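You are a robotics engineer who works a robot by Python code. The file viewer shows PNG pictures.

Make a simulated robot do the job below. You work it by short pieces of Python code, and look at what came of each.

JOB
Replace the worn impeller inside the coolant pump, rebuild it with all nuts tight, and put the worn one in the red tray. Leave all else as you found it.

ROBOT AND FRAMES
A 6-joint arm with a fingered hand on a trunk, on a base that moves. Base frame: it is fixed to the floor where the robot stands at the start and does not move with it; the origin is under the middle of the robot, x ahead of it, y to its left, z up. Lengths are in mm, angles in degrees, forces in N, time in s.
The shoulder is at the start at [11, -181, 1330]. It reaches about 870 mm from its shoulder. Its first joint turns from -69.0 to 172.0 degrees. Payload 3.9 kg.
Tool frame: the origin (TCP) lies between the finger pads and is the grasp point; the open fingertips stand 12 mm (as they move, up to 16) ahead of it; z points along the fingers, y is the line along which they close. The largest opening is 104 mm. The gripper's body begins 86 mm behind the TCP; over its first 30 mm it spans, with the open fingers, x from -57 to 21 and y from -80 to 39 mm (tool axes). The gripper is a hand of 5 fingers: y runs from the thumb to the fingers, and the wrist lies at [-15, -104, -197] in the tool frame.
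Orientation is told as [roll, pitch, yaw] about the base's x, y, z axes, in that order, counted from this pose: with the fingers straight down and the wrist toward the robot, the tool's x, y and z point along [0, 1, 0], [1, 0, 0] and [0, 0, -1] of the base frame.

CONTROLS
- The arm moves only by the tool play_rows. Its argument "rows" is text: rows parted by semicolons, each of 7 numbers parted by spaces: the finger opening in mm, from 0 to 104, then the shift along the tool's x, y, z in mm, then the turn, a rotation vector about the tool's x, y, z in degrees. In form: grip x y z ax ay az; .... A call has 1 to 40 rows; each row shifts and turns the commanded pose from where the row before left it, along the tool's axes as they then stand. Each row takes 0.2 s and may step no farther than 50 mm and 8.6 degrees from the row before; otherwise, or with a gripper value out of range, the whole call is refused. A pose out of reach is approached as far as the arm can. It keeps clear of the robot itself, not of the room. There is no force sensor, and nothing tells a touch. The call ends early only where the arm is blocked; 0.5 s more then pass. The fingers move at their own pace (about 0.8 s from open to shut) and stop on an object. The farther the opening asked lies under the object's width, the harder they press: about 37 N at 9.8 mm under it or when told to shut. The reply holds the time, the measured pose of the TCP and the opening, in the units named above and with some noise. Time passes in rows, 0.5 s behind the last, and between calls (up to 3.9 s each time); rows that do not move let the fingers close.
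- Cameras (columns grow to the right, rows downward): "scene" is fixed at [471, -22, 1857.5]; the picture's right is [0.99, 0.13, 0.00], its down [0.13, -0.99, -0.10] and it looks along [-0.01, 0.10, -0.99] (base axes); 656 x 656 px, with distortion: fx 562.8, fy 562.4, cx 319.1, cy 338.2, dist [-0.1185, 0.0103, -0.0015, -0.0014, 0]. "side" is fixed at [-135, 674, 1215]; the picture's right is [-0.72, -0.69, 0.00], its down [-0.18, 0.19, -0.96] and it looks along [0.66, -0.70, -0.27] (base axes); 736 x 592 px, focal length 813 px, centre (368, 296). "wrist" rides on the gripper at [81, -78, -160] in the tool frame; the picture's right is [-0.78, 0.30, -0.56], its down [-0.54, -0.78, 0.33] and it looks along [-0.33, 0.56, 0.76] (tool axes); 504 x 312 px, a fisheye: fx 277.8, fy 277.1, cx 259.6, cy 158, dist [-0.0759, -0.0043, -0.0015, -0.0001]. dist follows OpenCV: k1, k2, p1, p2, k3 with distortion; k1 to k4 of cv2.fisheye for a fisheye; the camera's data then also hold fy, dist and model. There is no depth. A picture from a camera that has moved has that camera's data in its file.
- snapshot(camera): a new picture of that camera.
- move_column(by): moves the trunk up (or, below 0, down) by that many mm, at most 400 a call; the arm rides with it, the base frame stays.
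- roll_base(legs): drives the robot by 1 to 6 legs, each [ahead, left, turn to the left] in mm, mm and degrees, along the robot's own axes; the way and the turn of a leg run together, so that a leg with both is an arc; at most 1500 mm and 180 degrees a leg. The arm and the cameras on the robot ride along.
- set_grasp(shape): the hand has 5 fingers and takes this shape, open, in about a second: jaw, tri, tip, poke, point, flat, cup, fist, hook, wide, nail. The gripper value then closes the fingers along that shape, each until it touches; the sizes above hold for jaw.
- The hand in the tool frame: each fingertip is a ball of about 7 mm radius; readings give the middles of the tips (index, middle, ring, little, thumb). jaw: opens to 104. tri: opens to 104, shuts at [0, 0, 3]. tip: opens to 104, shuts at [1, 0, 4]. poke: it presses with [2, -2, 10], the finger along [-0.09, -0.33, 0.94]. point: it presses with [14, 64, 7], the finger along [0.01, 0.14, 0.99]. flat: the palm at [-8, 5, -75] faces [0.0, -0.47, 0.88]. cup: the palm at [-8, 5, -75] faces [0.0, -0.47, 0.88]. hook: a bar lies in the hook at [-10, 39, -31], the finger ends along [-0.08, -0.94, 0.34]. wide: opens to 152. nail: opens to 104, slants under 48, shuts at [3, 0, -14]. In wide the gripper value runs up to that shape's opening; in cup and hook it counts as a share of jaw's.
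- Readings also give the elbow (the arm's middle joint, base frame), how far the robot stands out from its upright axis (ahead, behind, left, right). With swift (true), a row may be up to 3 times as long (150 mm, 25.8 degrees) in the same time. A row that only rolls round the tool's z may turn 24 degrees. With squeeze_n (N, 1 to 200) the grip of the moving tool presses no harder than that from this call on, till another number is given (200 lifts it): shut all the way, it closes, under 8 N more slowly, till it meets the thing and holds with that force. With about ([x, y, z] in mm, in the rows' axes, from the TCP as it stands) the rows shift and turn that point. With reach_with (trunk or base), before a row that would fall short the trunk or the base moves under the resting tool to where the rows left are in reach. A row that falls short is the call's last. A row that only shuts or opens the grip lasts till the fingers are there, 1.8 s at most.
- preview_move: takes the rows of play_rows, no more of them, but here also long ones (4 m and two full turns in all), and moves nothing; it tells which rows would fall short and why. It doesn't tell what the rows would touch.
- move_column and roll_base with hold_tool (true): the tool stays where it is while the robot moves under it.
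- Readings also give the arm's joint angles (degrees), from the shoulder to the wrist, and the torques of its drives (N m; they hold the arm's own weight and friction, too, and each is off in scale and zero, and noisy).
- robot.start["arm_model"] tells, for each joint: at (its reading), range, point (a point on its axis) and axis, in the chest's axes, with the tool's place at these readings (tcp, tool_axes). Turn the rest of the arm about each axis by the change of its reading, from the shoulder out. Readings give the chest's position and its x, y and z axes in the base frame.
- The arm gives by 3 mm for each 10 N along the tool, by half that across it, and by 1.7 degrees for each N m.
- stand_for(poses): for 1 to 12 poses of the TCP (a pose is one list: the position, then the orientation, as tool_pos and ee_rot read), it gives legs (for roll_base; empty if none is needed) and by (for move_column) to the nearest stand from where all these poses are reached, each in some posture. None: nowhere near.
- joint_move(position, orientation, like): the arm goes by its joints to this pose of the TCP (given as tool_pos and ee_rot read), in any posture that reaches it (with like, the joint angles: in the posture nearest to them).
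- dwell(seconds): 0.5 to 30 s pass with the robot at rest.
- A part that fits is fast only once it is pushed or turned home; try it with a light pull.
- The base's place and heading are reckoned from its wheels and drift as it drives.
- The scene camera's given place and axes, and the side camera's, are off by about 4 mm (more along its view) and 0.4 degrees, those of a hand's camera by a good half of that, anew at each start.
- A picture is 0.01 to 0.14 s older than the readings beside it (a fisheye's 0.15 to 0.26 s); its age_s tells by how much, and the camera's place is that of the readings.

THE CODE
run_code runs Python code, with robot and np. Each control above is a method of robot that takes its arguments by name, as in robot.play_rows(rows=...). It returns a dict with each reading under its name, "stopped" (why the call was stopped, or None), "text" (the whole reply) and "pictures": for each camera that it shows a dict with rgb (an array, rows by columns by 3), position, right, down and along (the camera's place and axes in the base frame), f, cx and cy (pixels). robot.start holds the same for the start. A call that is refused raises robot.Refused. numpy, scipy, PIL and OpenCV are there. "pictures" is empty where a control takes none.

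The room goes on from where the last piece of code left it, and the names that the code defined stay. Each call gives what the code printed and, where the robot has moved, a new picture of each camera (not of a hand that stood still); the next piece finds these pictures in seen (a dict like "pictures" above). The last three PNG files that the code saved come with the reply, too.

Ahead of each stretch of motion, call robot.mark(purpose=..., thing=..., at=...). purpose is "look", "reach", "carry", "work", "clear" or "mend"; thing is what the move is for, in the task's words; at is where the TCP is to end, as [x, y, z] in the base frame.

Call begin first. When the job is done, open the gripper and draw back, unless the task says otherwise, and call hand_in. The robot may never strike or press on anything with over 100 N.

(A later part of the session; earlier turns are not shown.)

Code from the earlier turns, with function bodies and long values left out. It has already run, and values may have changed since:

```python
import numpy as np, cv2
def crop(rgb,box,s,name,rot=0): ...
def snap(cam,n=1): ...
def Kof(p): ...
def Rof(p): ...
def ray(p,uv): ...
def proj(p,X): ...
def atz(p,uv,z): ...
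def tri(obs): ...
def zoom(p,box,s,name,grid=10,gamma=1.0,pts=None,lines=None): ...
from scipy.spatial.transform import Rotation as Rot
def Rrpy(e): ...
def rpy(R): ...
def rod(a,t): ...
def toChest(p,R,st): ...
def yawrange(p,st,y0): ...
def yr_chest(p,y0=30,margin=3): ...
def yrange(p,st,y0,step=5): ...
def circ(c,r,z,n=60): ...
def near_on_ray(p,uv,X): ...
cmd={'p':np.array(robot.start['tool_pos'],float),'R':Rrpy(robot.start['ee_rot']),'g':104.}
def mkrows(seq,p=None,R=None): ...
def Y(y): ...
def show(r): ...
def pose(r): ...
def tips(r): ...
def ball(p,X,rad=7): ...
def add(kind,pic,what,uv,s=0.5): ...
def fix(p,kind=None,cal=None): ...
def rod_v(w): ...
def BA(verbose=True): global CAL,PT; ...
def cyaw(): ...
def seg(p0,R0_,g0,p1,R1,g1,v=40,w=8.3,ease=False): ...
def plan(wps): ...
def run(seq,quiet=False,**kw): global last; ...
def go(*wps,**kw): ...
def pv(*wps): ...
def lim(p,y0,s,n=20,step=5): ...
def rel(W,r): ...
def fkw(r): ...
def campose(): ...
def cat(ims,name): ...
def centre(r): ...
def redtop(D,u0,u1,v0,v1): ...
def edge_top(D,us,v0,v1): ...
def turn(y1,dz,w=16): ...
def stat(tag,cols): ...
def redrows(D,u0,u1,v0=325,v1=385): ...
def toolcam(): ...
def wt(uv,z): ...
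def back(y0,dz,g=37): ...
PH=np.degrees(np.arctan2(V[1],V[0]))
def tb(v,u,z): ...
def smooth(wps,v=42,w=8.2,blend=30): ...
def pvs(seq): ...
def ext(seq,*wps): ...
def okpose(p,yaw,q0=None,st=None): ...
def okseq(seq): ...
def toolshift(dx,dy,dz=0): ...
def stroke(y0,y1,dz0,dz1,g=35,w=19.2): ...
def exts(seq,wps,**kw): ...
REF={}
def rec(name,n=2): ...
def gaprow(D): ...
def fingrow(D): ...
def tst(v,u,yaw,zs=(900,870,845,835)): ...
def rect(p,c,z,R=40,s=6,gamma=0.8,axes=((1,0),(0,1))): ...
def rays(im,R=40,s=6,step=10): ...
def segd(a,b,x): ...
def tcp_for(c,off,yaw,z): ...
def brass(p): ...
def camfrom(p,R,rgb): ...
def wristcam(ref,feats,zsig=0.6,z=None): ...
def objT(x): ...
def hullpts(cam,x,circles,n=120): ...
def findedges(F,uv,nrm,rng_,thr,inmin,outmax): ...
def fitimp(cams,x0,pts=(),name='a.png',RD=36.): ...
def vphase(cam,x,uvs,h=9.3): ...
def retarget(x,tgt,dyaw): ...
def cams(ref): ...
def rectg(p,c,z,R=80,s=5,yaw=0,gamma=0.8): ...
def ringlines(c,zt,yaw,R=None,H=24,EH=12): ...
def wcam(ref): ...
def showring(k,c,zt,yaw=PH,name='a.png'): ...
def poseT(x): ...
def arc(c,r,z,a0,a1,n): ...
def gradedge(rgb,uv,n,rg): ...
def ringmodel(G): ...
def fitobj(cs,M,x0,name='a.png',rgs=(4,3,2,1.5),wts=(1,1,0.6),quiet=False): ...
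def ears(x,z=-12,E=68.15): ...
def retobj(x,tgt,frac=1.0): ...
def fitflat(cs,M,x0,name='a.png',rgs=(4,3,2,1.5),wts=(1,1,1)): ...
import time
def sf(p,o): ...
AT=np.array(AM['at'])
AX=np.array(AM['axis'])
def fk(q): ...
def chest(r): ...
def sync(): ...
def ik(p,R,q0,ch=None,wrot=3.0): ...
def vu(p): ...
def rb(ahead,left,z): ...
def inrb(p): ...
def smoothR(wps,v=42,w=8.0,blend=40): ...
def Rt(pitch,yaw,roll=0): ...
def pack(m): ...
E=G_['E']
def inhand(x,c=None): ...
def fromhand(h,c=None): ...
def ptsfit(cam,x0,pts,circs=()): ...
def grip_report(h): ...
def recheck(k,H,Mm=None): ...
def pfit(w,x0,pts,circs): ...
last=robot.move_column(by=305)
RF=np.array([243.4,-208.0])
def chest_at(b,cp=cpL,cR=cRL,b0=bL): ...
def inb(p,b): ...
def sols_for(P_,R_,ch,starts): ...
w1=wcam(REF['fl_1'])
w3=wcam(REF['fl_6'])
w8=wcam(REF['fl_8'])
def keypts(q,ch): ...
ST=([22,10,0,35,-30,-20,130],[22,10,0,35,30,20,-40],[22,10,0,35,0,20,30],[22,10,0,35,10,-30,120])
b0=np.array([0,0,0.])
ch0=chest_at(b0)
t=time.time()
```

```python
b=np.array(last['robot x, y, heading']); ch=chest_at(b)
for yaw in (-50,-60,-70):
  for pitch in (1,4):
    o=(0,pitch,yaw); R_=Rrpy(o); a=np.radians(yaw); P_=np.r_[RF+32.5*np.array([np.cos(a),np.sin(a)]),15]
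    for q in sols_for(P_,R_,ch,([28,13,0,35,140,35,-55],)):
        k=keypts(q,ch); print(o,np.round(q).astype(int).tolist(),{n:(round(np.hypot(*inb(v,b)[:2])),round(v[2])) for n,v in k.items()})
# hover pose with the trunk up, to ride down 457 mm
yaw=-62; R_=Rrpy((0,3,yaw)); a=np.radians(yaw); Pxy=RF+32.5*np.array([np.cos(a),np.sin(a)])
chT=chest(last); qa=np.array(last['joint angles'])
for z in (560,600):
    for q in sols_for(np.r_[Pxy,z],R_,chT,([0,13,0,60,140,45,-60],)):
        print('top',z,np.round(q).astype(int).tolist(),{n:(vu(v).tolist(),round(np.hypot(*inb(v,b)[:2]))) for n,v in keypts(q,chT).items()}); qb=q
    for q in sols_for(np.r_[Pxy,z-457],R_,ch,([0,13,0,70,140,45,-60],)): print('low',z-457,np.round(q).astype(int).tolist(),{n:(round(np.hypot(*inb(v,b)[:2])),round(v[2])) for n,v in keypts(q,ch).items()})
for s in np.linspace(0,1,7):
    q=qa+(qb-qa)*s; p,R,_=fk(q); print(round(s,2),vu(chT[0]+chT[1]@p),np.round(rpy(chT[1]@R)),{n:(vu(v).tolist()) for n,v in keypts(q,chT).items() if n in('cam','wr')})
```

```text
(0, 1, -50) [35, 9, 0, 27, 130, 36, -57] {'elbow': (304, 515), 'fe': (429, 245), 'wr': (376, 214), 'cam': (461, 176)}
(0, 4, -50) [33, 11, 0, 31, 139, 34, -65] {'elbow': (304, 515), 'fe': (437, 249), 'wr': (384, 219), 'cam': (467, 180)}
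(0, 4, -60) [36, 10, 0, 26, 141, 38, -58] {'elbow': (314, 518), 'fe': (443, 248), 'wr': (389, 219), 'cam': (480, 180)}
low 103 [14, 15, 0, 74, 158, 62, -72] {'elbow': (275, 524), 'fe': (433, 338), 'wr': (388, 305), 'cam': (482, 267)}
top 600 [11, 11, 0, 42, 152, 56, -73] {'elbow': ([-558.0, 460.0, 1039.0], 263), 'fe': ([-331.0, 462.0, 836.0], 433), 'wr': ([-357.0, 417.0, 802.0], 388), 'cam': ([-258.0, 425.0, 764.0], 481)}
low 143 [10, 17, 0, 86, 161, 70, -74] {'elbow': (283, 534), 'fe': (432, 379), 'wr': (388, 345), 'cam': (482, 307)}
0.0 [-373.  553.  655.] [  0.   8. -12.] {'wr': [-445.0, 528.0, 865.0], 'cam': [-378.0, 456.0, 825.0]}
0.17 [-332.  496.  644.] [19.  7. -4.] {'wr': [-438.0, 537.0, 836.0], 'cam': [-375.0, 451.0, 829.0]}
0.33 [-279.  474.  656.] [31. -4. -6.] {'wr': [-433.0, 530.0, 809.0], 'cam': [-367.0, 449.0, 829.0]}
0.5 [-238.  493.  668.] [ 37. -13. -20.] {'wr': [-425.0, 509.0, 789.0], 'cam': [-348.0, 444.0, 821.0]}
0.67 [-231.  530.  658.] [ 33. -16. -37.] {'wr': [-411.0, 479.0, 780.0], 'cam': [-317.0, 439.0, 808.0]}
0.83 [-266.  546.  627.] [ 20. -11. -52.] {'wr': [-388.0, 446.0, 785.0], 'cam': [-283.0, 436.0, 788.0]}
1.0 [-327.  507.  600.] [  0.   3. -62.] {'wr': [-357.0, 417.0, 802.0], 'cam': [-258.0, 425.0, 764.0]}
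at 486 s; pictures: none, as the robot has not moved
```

```python
print('leg foot',vu(atz(w8,(146,146),0)),vu(atz(w1,(292,52),0)),vu(atz(w3,(184,71),0)))
yaw=-56; OR=(0,4,yaw); R_=Rrpy(OR); a=np.radians(yaw); dirF=np.array([np.cos(a),np.sin(a)]); Pxy=RF+32.5*dirF
qa=np.array(REF['fl_6']['r']['joint angles'])
for z in (130,):
  qb=sols_for(np.r_[Pxy,z],R_,ch,([10,15,0,80,155,60,-75],))[0]; print(np.round(qb))
  for s in np.linspace(0,1,9):
    q=qa+(qb-qa)*s; p,R,_=fk(q); P_=ch[0]+ch[1]@p; k=keypts(q,ch); print(round(s,2),vu(P_),round(np.hypot(*inb(P_,b)[:2])),np.round(rpy(ch[1]@R)),{n:(vu(v).tolist(),round(np.hypot(*inb(v,b)[:2]))) for n,v in k.items() if n in('cam','wr')})
```

```text
leg foot [-150.  570.    0.] [-155.  573.    0.] [-149.  562.    0.]
[ 10.  17.   0.  83. 161.  64. -79.]
0.0 [-369.  551.  200.] 456 [  0.   8. -12.] {'wr': ([-442.0, 526.0, 410.0], 387), 'cam': ([-375.0, 454.0, 370.0], 391)}
0.12 [-345.  501.  188.] 443 [16. 10. -3.] {'wr': ([-437.0, 537.0, 389.0], 399), 'cam': ([-376.0, 451.0, 375.0], 389)}
0.25 [-307.  469.  197.] 457 [29.  2.  0.] {'wr': ([-434.0, 540.0, 366.0], 402), 'cam': ([-376.0, 452.0, 379.0], 389)}
0.38 [-264.  463.  213.] 492 [37. -8. -5.] {'wr': ([-431.0, 533.0, 344.0], 399), 'cam': ([-371.0, 451.0, 376.0], 393)}
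0.5 [-231.  484.  224.] 531 [ 41. -16. -17.] {'wr': ([-427.0, 517.0, 327.0], 391), 'cam': ([-358.0, 448.0, 368.0], 403)}
0.62 [-219.  519.  217.] 559 [ 40. -20. -31.] {'wr': ([-418.0, 495.0, 316.0], 382), 'cam': ([-334.0, 443.0, 356.0], 421)}
0.75 [-233.  547.  192.] 561 [ 31. -18. -44.] {'wr': ([-404.0, 470.0, 314.0], 376), 'cam': ([-306.0, 440.0, 339.0], 445)}
0.88 [-272.  546.  156.] 528 [ 17. -10. -52.] {'wr': ([-386.0, 444.0, 320.0], 377), 'cam': ([-280.0, 435.0, 317.0], 466)}
1.0 [-324.  506.  130.] 463 [  0.   4. -56.] {'wr': ([-362.0, 423.0, 334.0], 387), 'cam': ([-263.0, 421.0, 295.0], 475)}
at 486 s; pictures: none, as the robot has not moved
```

```python
Pm=np.array(tb(-380,562,165))
qb=sols_for(Pm,R_,ch,([10,15,0,80,155,60,-75],))[0]; print(np.round(qb))
ok=True
for s in np.linspace(0,1,9):
    q=qa+(qb-qa)*s; p,R,_=fk(q); P_=ch[0]+ch[1]@p; k=keypts(q,ch); rw=np.hypot(*inb(k['wr'],b)[:2]); print(round(s,2),vu(P_),round(rw),round(np.hypot(*inb(k['cam'],b)[:2])))
    ok&=vu(P_)[0]<-235 and vu(P_)[1]<600 and rw>355
print(ok)
if ok:
    robot.mark(purpose='mend',thing='upper ring (ring 2), fallen to the floor again',at=[*map(float,Pxy),15])
    go((None,None,45),quiet=True,squeeze_n=14); print(last['fingertips'])
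    last=robot.move_column(by=-400); last=robot.move_column(by=last['trunk travel left (down, up)'][0]); print(last['tool_pos'],last['joint angles'],last['chest position'])
    last=robot.joint_move(position=[float(v) for v in Pm],orientation=list(OR),like=[float(v) for v in qb]); print(last['text'])
    cmd['p'],cmd['R']=Pm.copy(),R_.copy()
```

```text
Traceback (most recent call last):
  File "code149", line 2, in <module>
    qb=sols_for(Pm,R_,ch,([10,15,0,80,155,60,-75],))[0]; print(np.round(qb))
       ~~~~~~~~~~~~~~~~~~~~~~~~~~~~~~~~~~~~~~~~~~~~~^^^
IndexError: list index out of range
at 486 s; pictures: none, as the robot has not moved
```

```python
for (v_,u_,z_),OR_ in (((-360,540,130),(0,4,-45)),((-370,550,110),(0,4,-35)),((-350,525,120),(0,4,-50)),((-370,550,120),(0,-4,-40))):
    Pm=np.array(tb(v_,u_,z_)); s_=sols_for(Pm,Rrpy(OR_),ch,([10,15,0,80,150,55,-75],))
    if not s_: print(v_,u_,'none'); continue
    qb=s_[0]; T=[]
    for s in np.linspace(0,1,13):
        q=qa+(qb-qa)*s; p,R,_=fk(q); P_=ch[0]+ch[1]@p; k=keypts(q,ch); T.append([*vu(P_),np.hypot(*inb(k['wr'],b)[:2]),np.hypot(*inb(k['cam'],b)[:2])])
    T=np.array(T); i=T[:,0].argmax(); print((v_,u_,z_),OR_,np.round(qb),'max v',T[i,:2],'max u',T[:,1].max(),'min z',T[:,2].min(),'wr',T[:,3].min().round(),'cam',T[:,4].min().round())
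```

```text
(-360, 540, 130) (0, 4, -45) [  2.  22.   0.  85. 163.  53. -83.] max v [-261.  510.] max u 562.0 min z 130.0 wr 364.0 cam 382.0
(-370, 550, 110) (0, 4, -35) [  1.  23.   0.  80. 161.  42. -88.] max v [-290.  527.] max u 560.0 min z 110.0 wr 361.0 cam 375.0
(-350, 525, 120) (0, 4, -50) [  6.  19.   0.  82. 161.  56. -81.] max v [-249.  507.] max u 555.0 min z 120.0 wr 364.0 cam 384.0
(-370, 550, 120) (0, -4, -40) [  1.  18.   0.  83. 147.  49. -78.] max v [-278.  519.] max u 558.0 min z 120.0 wr 337.0 cam 370.0
at 486 s; pictures: none, as the robot has not moved
```

```python
Pm=np.array(tb(-348,524,120)); OR_=(0,1.5,-48)
qb=sols_for(Pm,Rrpy(OR_),ch,([10,15,0,80,150,55,-75],))[0]; print(np.round(qb))
robot.mark(purpose='mend',thing='upper ring (ring 2), fallen to the floor again',at=[*map(float,Pxy),15])
go((None,None,45),quiet=True,squeeze_n=14); print(last['fingertips'])
last=robot.move_column(by=-400); last=robot.move_column(by=last['trunk travel left (down, up)'][0]); print(last['tool_pos'],last['joint angles'],last['chest position'],last['stopped'])
sync()
last=robot.joint_move(position=[float(v) for v in Pm],orientation=list(OR_),like=[float(v) for v in qb]); print(last['text'])
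cmd['p'],cmd['R']=Pm.copy(),Rrpy(OR_)
rec('fm_1',3); w=wcam(REF['fm_1']); zoom(w,(60,60,330,312),3.6,'a.png',gamma=0.8,lines=[proj(w,l) for l in (circ(RF,49.7,24),circ(RF,16.5,24))])
```

```text
[  6.  18.   0.  83. 156.  56. -80.]
[[9.3, 28.7, 3.8], [-8.6, 28.3, 3.7], [-24.6, -7.2, -55.8], [-35.4, -7.8, -61.4], [0.4, -30.6, 2.8]]
[234.3, -293.9, 199.6] [-12.0, 18.3, 0.0, 96.1, -17.4, -36.4, 69.5] [-88.1, -50.7, 859.7] None
time: 500.9
tool_pos: [243.5, -259.6, 120.3]
ee_rot: [0.1, 1.4, -48.0]
width: 44.0
shape: tri
fingertips: [[9.3, 28.7, 3.8], [-8.6, 28.3, 3.7], [-24.6, -7.2, -55.8], [-35.4, -7.8, -61.4], [0.4, -30.6, 2.8]]
joint angles: [5.4, 17.5, 0.0, 83.1, 155.8, 56.3, -80.3]
joint torques: [-0.66, 5.05, 0.43, 5.36, 0.11, 0.01, 0.1]
elbow: [-12.5, -330.5, 542.2]
trunk travel left (down, up): [0.0, 457.0]
robot x, y, heading: [-182.8, -104.2, 30.3]
stands out: [355.0, 284.0, 284.0, 417.0]
chest position: [-86.0, -50.2, 859.5]
chest axes: [[0.7407, 0.4316, -0.5148], [-0.5021, 0.8648, 0.0026], [0.4464, 0.2566, 0.8573]]
at 501 s; pictures: scene, wrist, side, a.png
```

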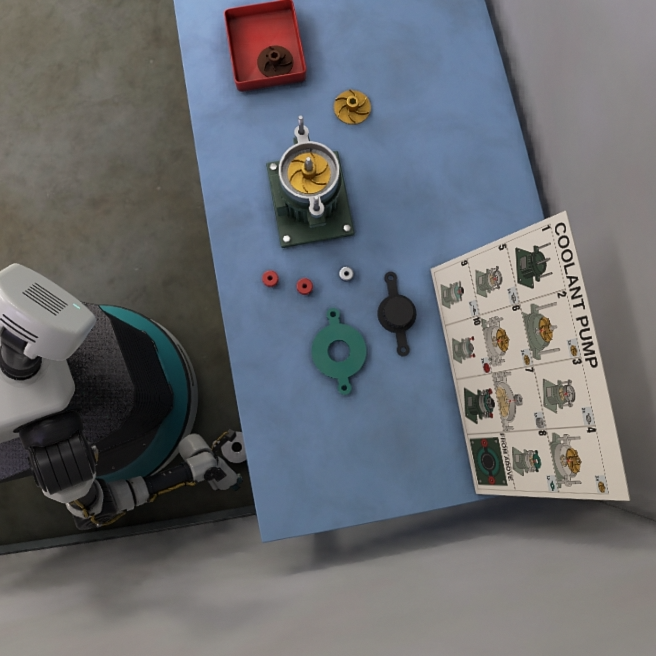

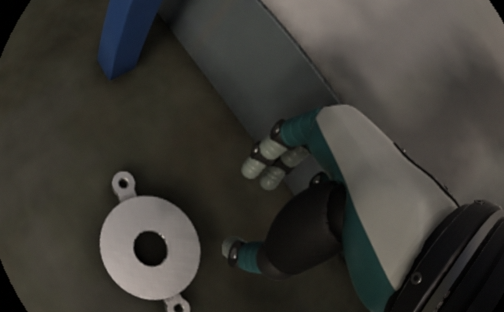

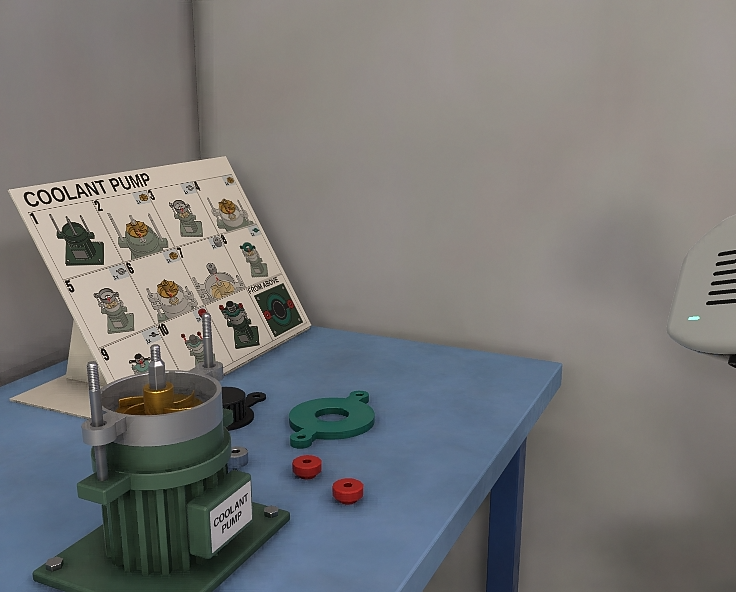

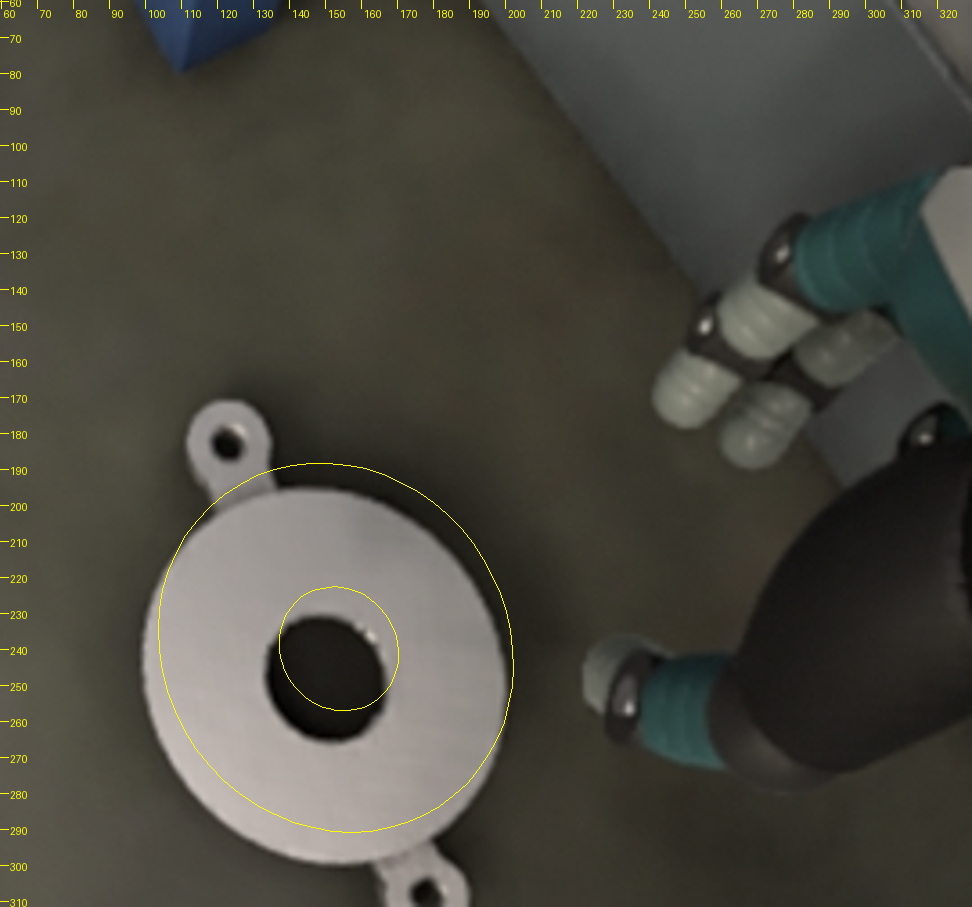

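```python
Mu=pack([arc((0,0),49.8,0,-70,70,20),arc((0,0),49.8,0,110,250,20),arc((0,0),16.5,0,0,340,18),arc((0,E),11.6,-12,-20,120,10)])
c=atz(w,(150.3,248),24); e1=atz(w,(123,182.5),12); e2=atz(w,(178,307),12); ang=np.degrees(np.arctan2(*(e1-e2)[1::-1])); print(c,(e1+e2)/2,ang,np.linalg.norm(e1-e2))
xg=fitflat([w],[Mu],[*c[:2],24,0,0,ang-90-PH],None)
xf=fitobj([w],[Mu],xg,None,wts=(1,))
RF=xg[:2].copy(); yaw=-58; OR=(0,3,yaw); a=np.radians(yaw); dirF=np.array([np.cos(a),np.sin(a)]); G=np.r_[RF+32.5*dirF,16]
seq=smoothR([(G+[0,0,60],OR,45),(G+[0,0,26],OR,45)],v=25); seq=ext(seq,(None,))
print(robot.preview_move(rows=';'.join(mkrows(ext(seq,(G-[0,0,3],None,None,8)))))['text'].split('\n')[0][:300])
print(sols_for(G,Rrpy(OR),chest(last),([28,13,0,35,140,35,-55],)))
if pvs(seq):
    run(seq); rec('fm_2',3); w=wcam(REF['fm_2']); print(last['joint angles'],tips(last)[[0,1,4]])
    zoom(w,(110,110,330,312),4.5,'a.png',gamma=0.8,lines=[proj(w,l) for l in (circ(RF,49.7,24),circ(RF,16.5,24))])
```

```text
[ 237.28 -201.57   24.  ] [ 237.86 -201.77   12.  ] 1.553559007711887 135.5052548589092
flat [ 237.34 -201.41   24.      0.      0.   -108.29] yaw -89.71 n [68] rms 1.58
fit [ 237.36 -200.77   27.92   -0.42   -0.89 -107.81] n [68] rms 0.75 sd [0.17 0.16 0.68 0.64 1.31 0.33]
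every row is in reach
[array([ 33.94,   9.22,   0.  ,  29.86, 138.53,  39.23, -58.06])]
6 every row is in reach
t 502.4 pos [ 253.1 -228.8   41.7] err [-1.47  0.17 -0.3 ] rot [0.2, 3.0, -58.2] rerr [ 0.11 -0.17 -0.21] w 44.0 chestz 859.4 stop None
[23.9, 10.4, 0.0, 51.1, 147.1, 48.4, -67.2] [[ 276.01 -248.08   36.44]
 [ 260.59 -257.18   36.49]
 [ 237.27 -202.49   40.51]]
at 502 s; pictures: scene, wrist, side, a.png
```

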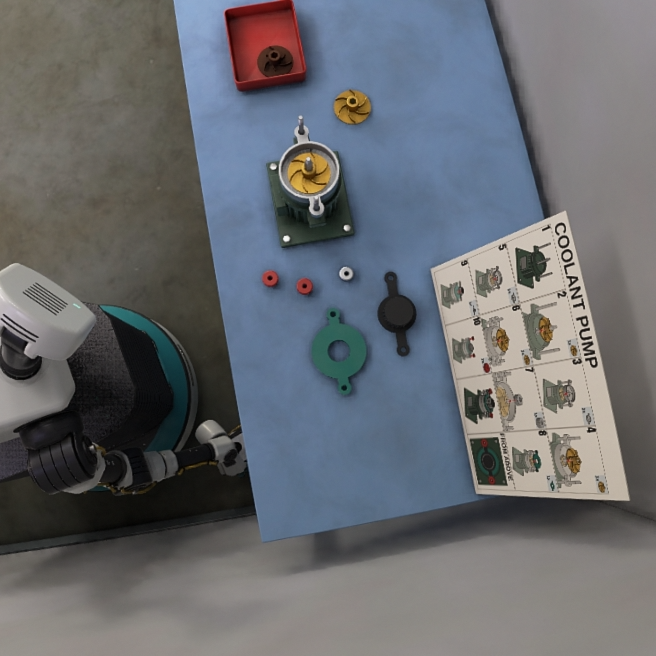

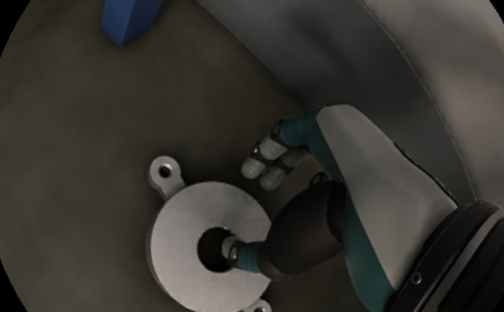

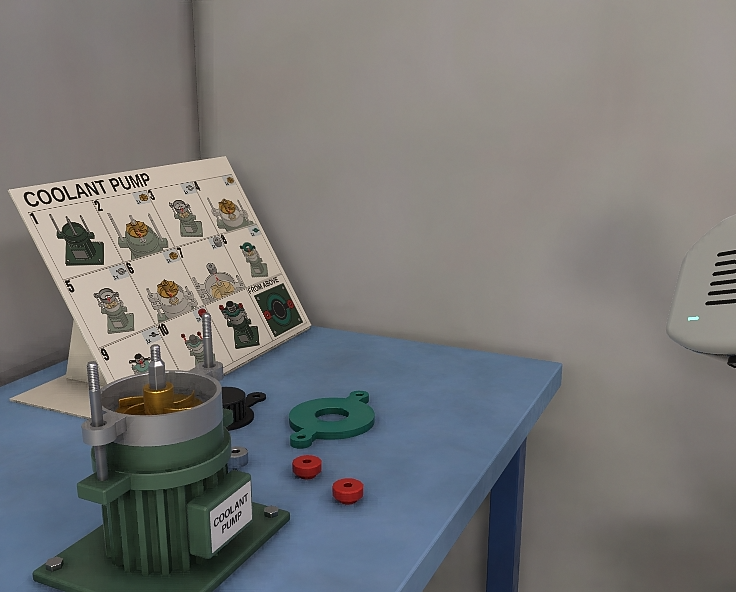

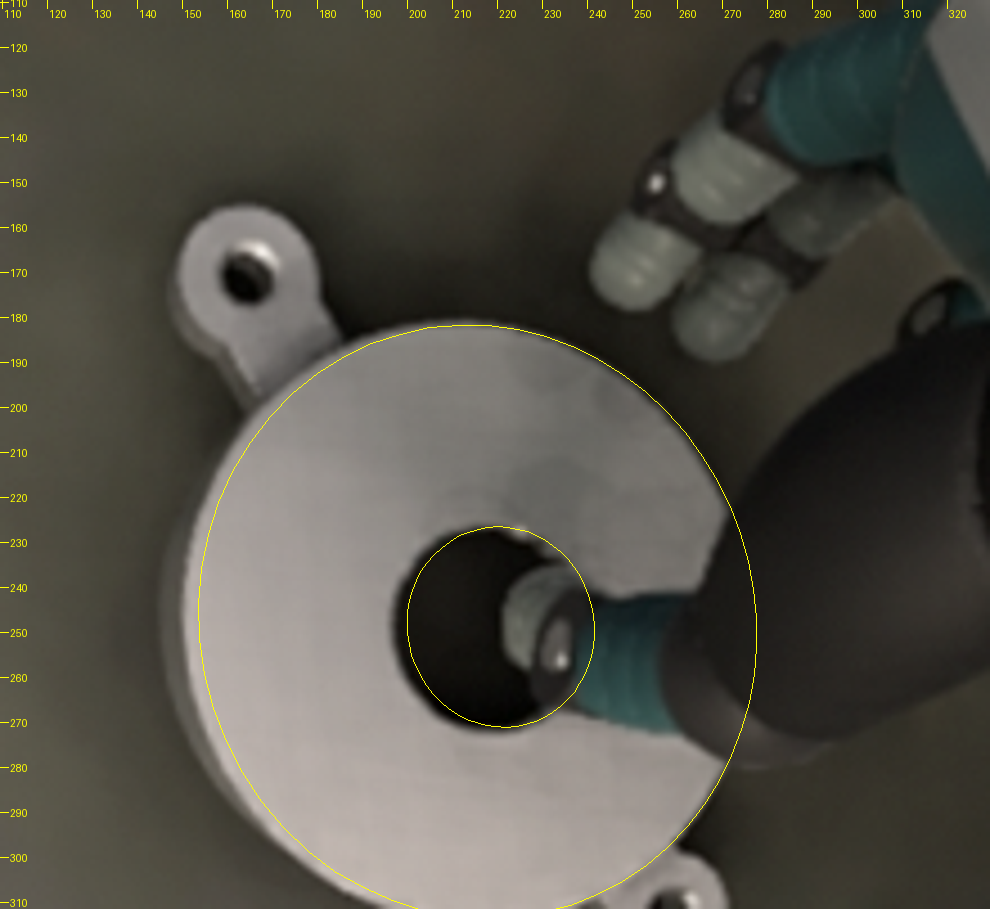

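```python
Mu2=pack([arc((0,0),49.8,0,15,70,12),arc((0,0),49.8,0,110,190,14),arc((0,0),16.8,0,50,230,14),arc((0,E),11.6,-12,-20,100,10)])
xg=fitflat([w],[Mu2],[*RF,24,0,0,-108],None); xf=fitobj([w],[Mu2],xg,None,wts=(1,))
RF=(xg[:2]+xf[:2])/2; G=np.r_[RF+32.7*dirF,15.3]; print(G-cmd['p'])
go((G+[0,0,18],None,None,9),(G,None,None,4.5),(None,)); print(tips(last)[[0,1,4]],last['joint angles'])
rec('fm_3',2)
go((None,None,22),(None,),squeeze_n=14); print(last['fingertips']); rec('fm_4',2)
cat([zoom(REF[k]['W'],(130,120,320,312),4,None,gamma=0.8) for k in('fm_3','fm_4')],'a.png')
```

```text
flat [ 238.62 -199.69   24.      0.      0.   -107.69] yaw -89.11 n [50] rms 1.16
fit [ 238.61 -198.75   27.62   -1.34    0.35 -107.89] n [50] rms 0.67 sd [0.15 0.24 0.94 0.67 0.73 0.35]
[  1.38   2.02 -26.7 ]
t 504.1 pos [ 255.1 -226.5   14.1] err [-0.84  0.45 -1.2 ] rot [0.2, 3.0, -58.2] rerr [ 0.11 -0.17 -0.21] w 44.0 chestz 859.4 stop None
[[ 278.01 -245.78    8.84]
 [ 262.59 -254.88    8.89]
 [ 239.27 -200.19   12.91]] [34.7, 8.7, 0.0, 29.0, 137.4, 39.5, -57.1]
t 505.9 pos [ 255.  -226.7   14.1] err [-0.94  0.25 -1.2 ] rot [0.0, 2.9, -58.0] rerr [-0.08 -0.05  0.  ] w 21.5 chestz 859.3 stop None
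[[8.6, 15.8, 3.2], [-7.7, 13.8, 1.9], [-25.4, -7.1, -61.6], [-35.1, -6.9, -68.0], [0.0, -12.9, 1.2]]
at 506 s; pictures: scene, wrist, side, a.png
```

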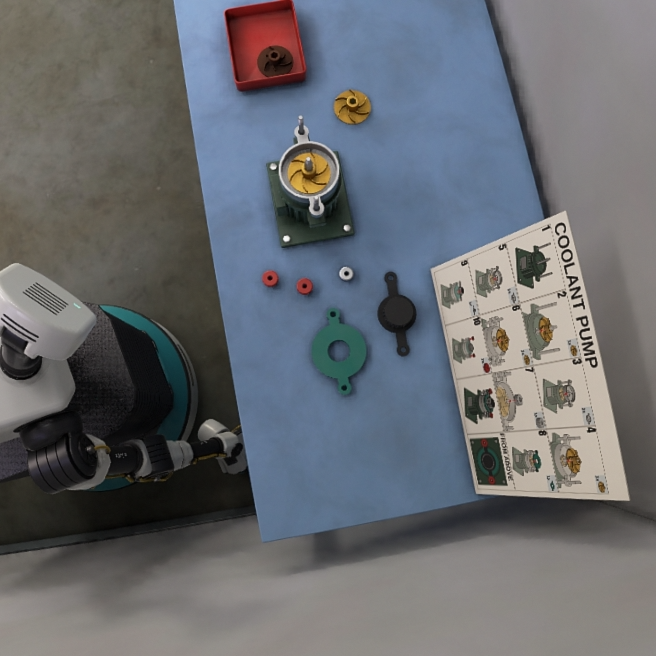

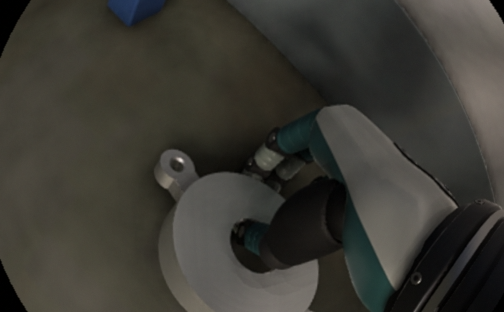

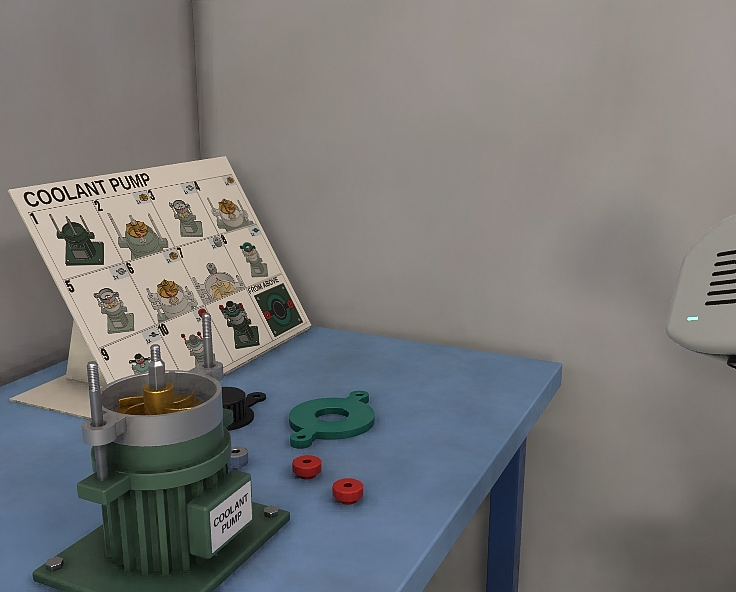

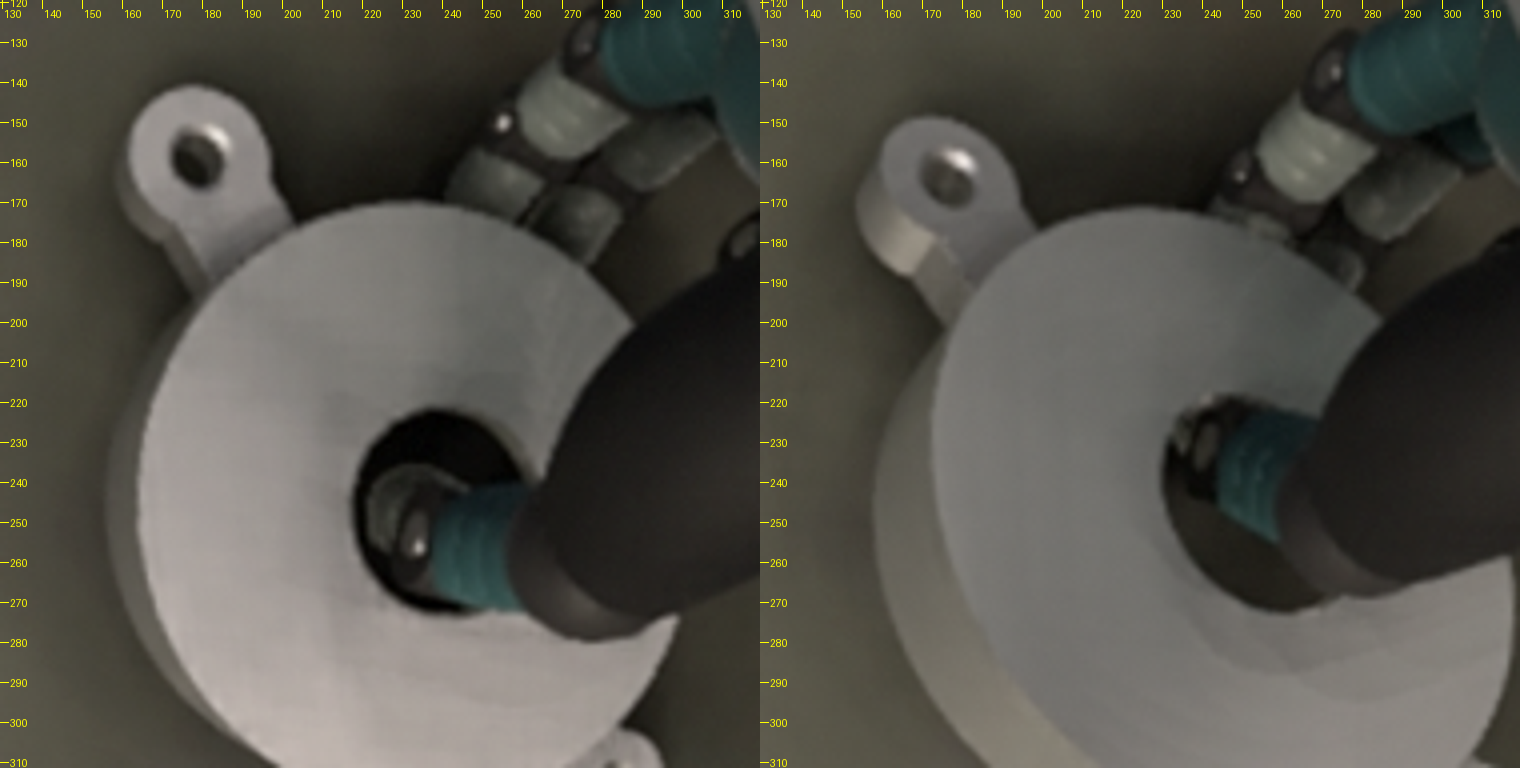

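```python
w=wcam(REF['fm_4']); zoom(w,(140,120,340,312),5,'b.png',gamma=0.7)
def showU(w,x,name='a.png',box=(140,120,340,312),s=4.5):
    c0,R=poseT(x); L=[arc((0,0),49.8,0,0,360,90)[0],arc((0,0),49.8,-24,0,360,90)[0],arc((0,0),16.8,0,0,360,60)[0],arc((0,E),11.6,-12,0,360,40)[0],arc((0,E),11.6,-24,0,360,40)[0],arc((0,-E),11.6,-12,0,360,40)[0]]
    return zoom(w,box,s,name,gamma=0.7,lines=[proj(w,c0+l@R.T) for l in L])
x=pfit(w,[RF[0]+8,RF[1]-14,45,-12,20,-107],[((0,E,-12),(177,163))],[(((0,0),49.8,0),[(172.3,228),(178,198),(200,177),(226,171),(262,180),(283,197),(318,270),(186,275),(205,303)]),(((0,0),49.8,-24),[(157.5,243),(163,218),(165,285),(180,309)]),(((0,0),16.8,0),[(229.6,237),(246,218),(242,265),(260,272)])])
showU(w,x); HU=inhand(x); grip_report(HU); c0,R=poseT(x); print('axis',R[:,2],'lowest',min((c0+l@R.T)[:,2].min() for l in (arc((0,0),49.8,-24,0,360,90)[0],arc((0,E),11.6,-24,0,360,40)[0])))
```

```text
[ 241.6 -198.6   47.5  -13.6   17.4 -109.1] [-0.2 -0.8  0.5  0.7  0.6  0.2  1.7  0.5  0.3  2.1  0.4  1.   0.1  0.8  2.2  1.1  0.6  1.4  0.5]
ring in tool [  2.9 -33.3 -30.5] axis [ 0.04  0.33 -0.94] tips r [57.7 56.  29.7] depth [-15.7 -15.7 -23.5] az [39. 23. 29.]
axis [ 0.23 -0.3   0.93] lowest 5.101134052864261
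at 506 s; pictures: b.png, a.png
```

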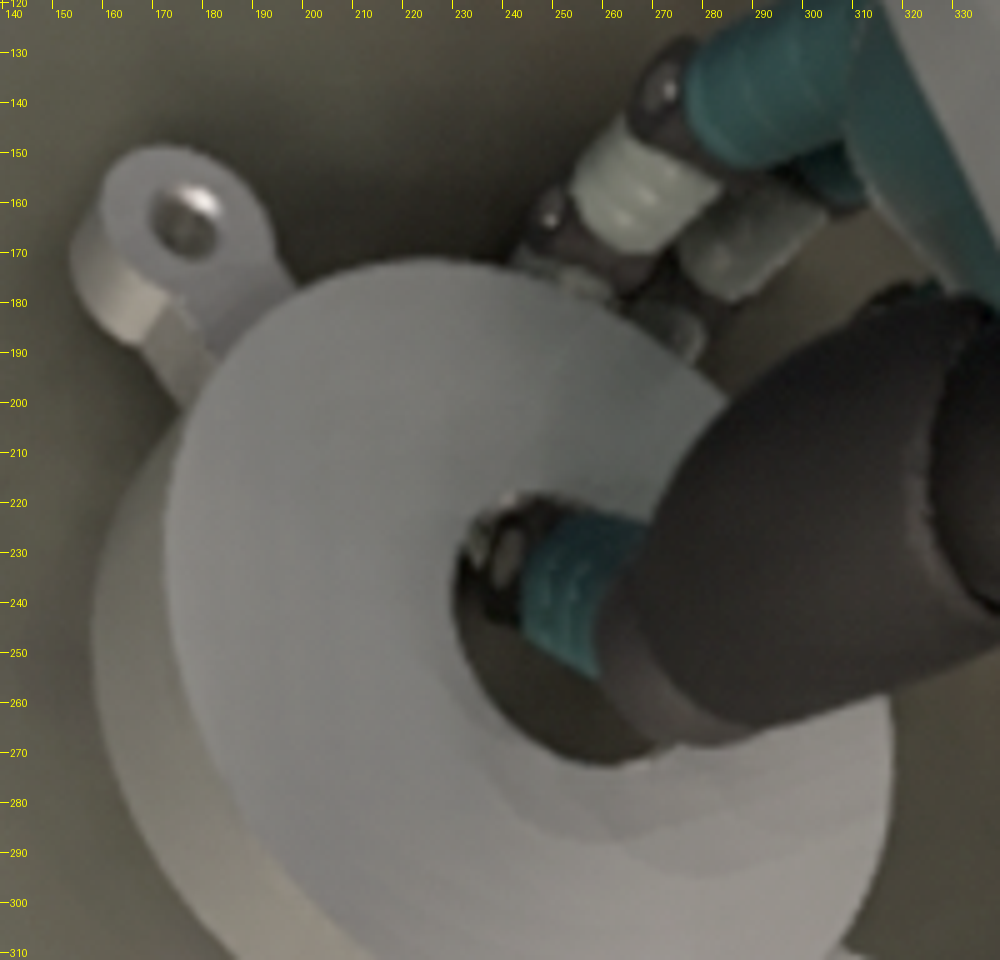

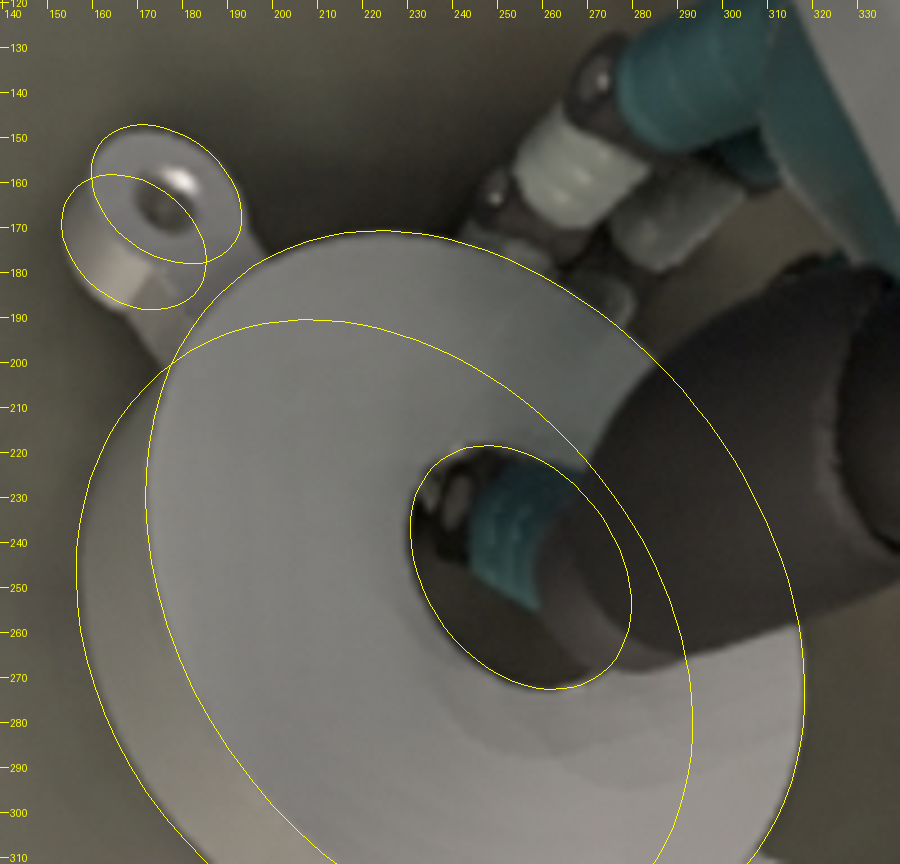

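```python
robot.mark(purpose='mend',thing='upper ring (ring 2), bring it back up to the table',at=[*map(float,G[:2]),80])
go((G+[0,0,8],None,None,4),(G+[0,0,32],None,None,8),(G+[0,0,70],None,None,13),(None,),(None,))
MU=pack([arc((0,0),49.8,0,35,68,8),arc((0,0),49.8,0,95,170,12),arc((0,0),49.8,-24,120,175,10),arc((0,0),16.8,0,70,230,14),arc((0,E),11.6,-12,-10,90,8),arc((0,E),11.6,-24,120,170,5),arc((0,0),49.8,0,-55,-40,4)])
def recheckU(k,H):
    rec(k,3); w=wcam(REF[k]); x=fitobj([w],[MU],fromhand(H),None,wts=(1,),rgs=(5,4,3,2,1.5)); h=inhand(x); grip_report(h); print(last['fingertips'],last['width']); showU(w,x); return h
HU2=recheckU('fm_5',HU)
```

```text
t 508.4 pos [ 255.2 -228.4   85.2] err [-0.74 -1.45 -0.1 ] rot [0.0, 2.8, -58.0] rerr [-0.17 -0.11  0.  ] w 23.6 chestz 859.4 stop None
fit [ 239.43 -201.89  114.28  -10.51   20.56 -111.08] n [35] rms 1.32 sd [0.23 0.27 0.93 0.74 0.49 0.48]
ring in tool [ -0.7 -31.5 -27.4] axis [-0.05  0.34 -0.94] tips r [59.2 58.4 23.5] depth [-12.4 -11.6 -23.7] az [44. 26. 33.]
[[9.8, 19.3, 3.7], [-8.1, 18.8, 3.6], [-24.6, -5.7, -62.6], [-35.3, -7.0, -66.9], [0.0, -17.5, 2.9]] 23.6
at 508 s; pictures: scene, wrist, side, a.png
```

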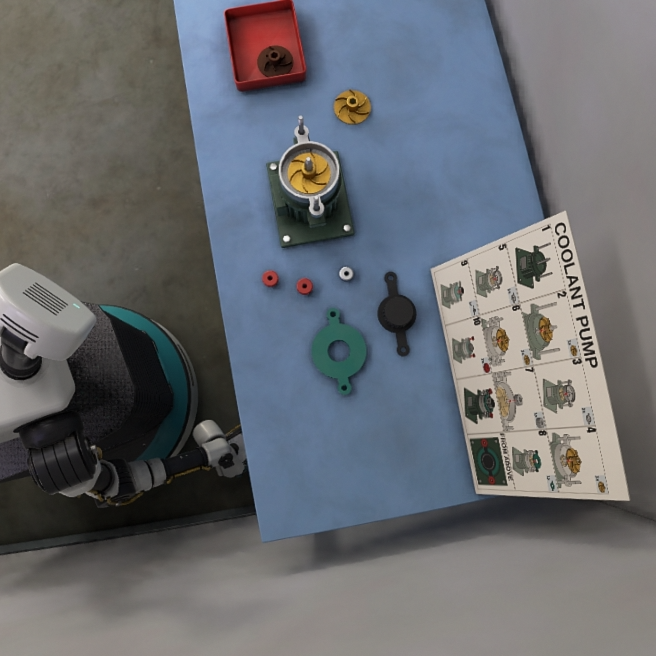

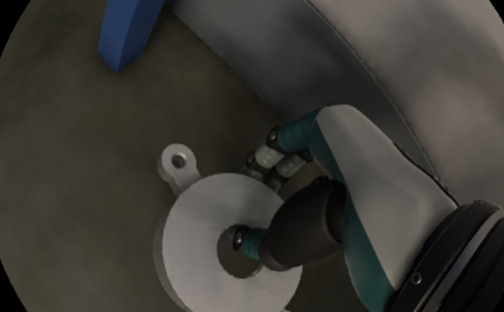

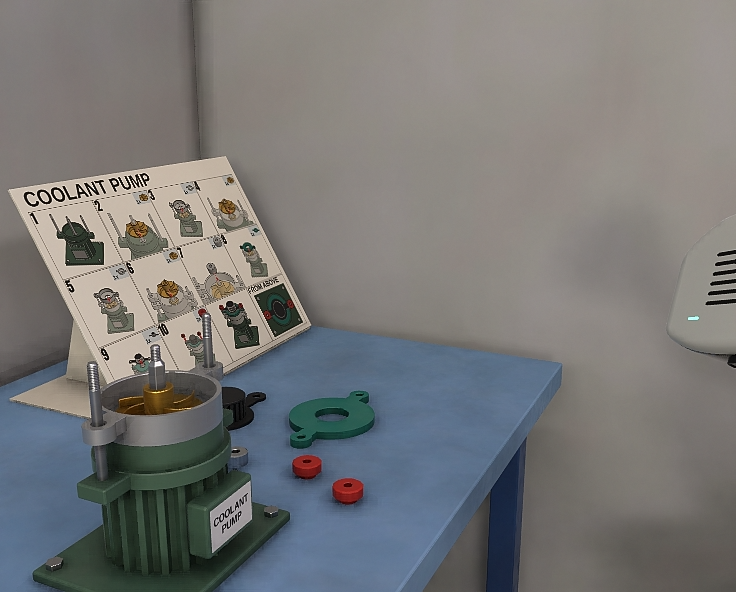

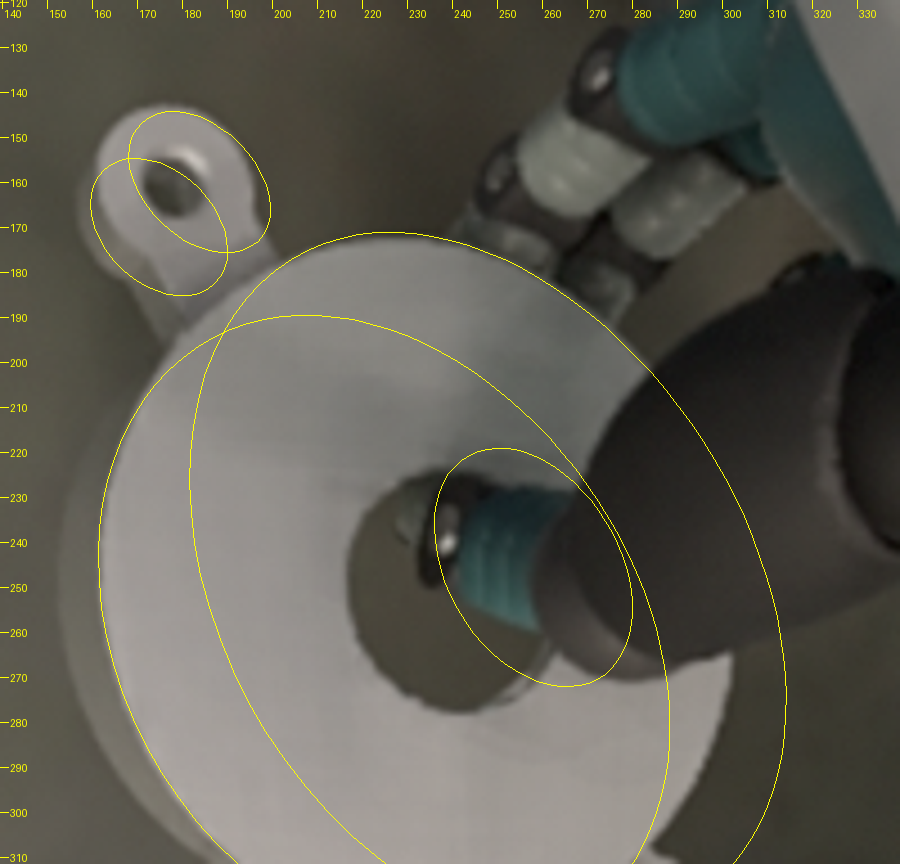

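```python
w=wcam(REF['fm_5'])
x=fromhand(HU); x[2]-=12; x[3]=-4; x[4]=6
x=pfit(w,x,[((0,E,-12),(178.7,160))],[(((0,0),49.8,0),[(161.3,245),(168,208),(200,178),(226,172.3),(262,181),(278,194),(302,268),(284,308),(172,290)]),(((0,0),49.8,-24),[(152.3,250),(158,218),(160,287)]),(((0,0),16.8,0),[(216.3,247),(238,223.3),(240,278),(224,269)])])
x=fitobj([w],[MU],x,None,wts=(1,),rgs=(2,1.5)); showU(w,x); HU2=inhand(x); grip_report(HU2)
```

```text
[ 239.6 -195.9  102.8   -3.3    3.6 -110.1] [-0.3 -0.9  1.1  1.3  0.3  0.1  0.9  0.4  0.7  0.1  0.2  1.1  0.1  1.4  0.   0.5  0.4  0.2]
fit [ 239.09 -196.69  101.44   -2.61    3.21 -109.4 ] n [58] rms 0.7 sd [0.1  0.13 0.35 0.3  0.37 0.24]
ring in tool [  1.7 -35.4 -14.3] axis [ 0.01  0.02 -1.  ] tips r [55.6 55.4 18.3] depth [-16.9 -16.9 -16.9] az [41. 23. 28.]
at 508 s; pictures: a.png
```

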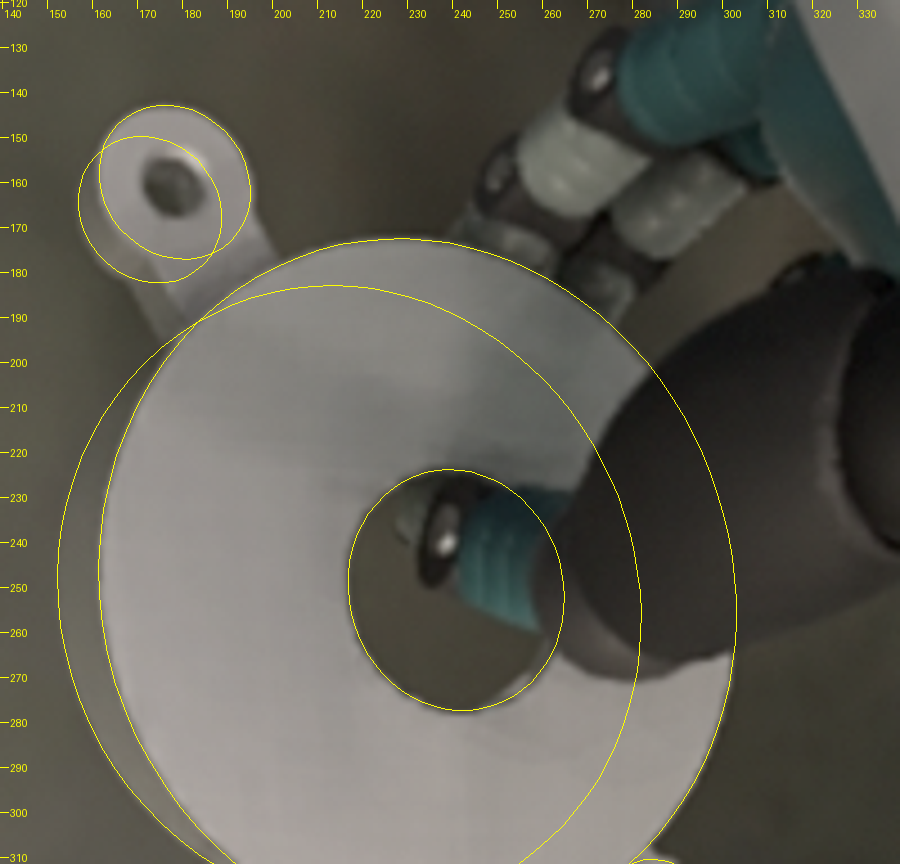

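```python
go((None,None,15),(None,),squeeze_n=14); print(last['fingertips'])
last=robot.move_column(by=150); print(last['tool_pos'],last['ee_rot'],last['stopped'],last['joint angles'],last['time'])
cmd['p']=cmd['p']+[0,0,150]
def multiU(k,Hs,n=3):
    rec(k,n); w=wcam(REF[k]); best=None
    for H in Hs:
        try: x=fitobj([w],[MU],fromhand(H),None,wts=(1,),rgs=(5,4,3,2,1.5),quiet=True)
        except Exception: continue
        c0,R=poseT(x); L,T=MU; uv=proj(w,c0+L@R.T); t=proj(w,c0+(L+0.2*T)@R.T)-uv; t/=np.linalg.norm(t,axis=1)[:,None]
        d,ok=gradedge(w['rgb'],uv,np.c_[t[:,1],-t[:,0]],1.5); sc=(ok&(np.abs(d)<0.9)).sum()
        if best is None or sc>best[0]: best=(sc,x)
    h=inhand(best[1]); print('score',best[0],'of',len(MU[0])); grip_report(h); print(last['fingertips'],last['width']); showU(w,best[1]); return h
def mixH(a,b,s): return (a[0]+(b[0]-a[0])*s, Rot.from_rotvec(s*Rot.from_matrix(b[1]@a[1].T).as_rotvec()).as_matrix()@a[1])
HS=[mixH(HU2,HU,s) for s in (-0.3,0,0.25,0.5,0.75,1,1.25,1.5)]
HU3=multiU('fm_6',HS)
```

```text
t 509.4 pos [ 255.2 -228.2   85.1] err [-0.74 -1.25 -0.2 ] rot [0.0, 2.9, -58.0] rerr [-0.08 -0.05  0.  ] w 15.1 chestz 859.4 stop None
[[7.9, 11.9, 2.7], [-8.2, 11.3, 2.6], [-24.8, -2.9, -64.8], [-37.6, -5.8, -70.0], [1.0, -8.3, 1.6]]
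[255.2, -227.5, 233.5] [0.1, 3.3, -58.1] None [19.6, 9.7, 0.0, 38.1, 146.1, 47.2, -68.4] 511.8
score 52 of 61
ring in tool [  1.4 -33.1 -26.4] axis [-0.02  0.27 -0.96] tips r [56.  55.1 26.3] depth [-15.9 -17.7 -23.4] az [41. 23. 33.]
[[8.6, 16.1, 3.9], [-8.9, 14.1, 5.5], [-25.1, -4.6, -63.6], [-37.5, -5.9, -69.1], [1.1, -14.1, 3.3]] 14.7
at 512 s; pictures: scene, wrist, side, a.png
```

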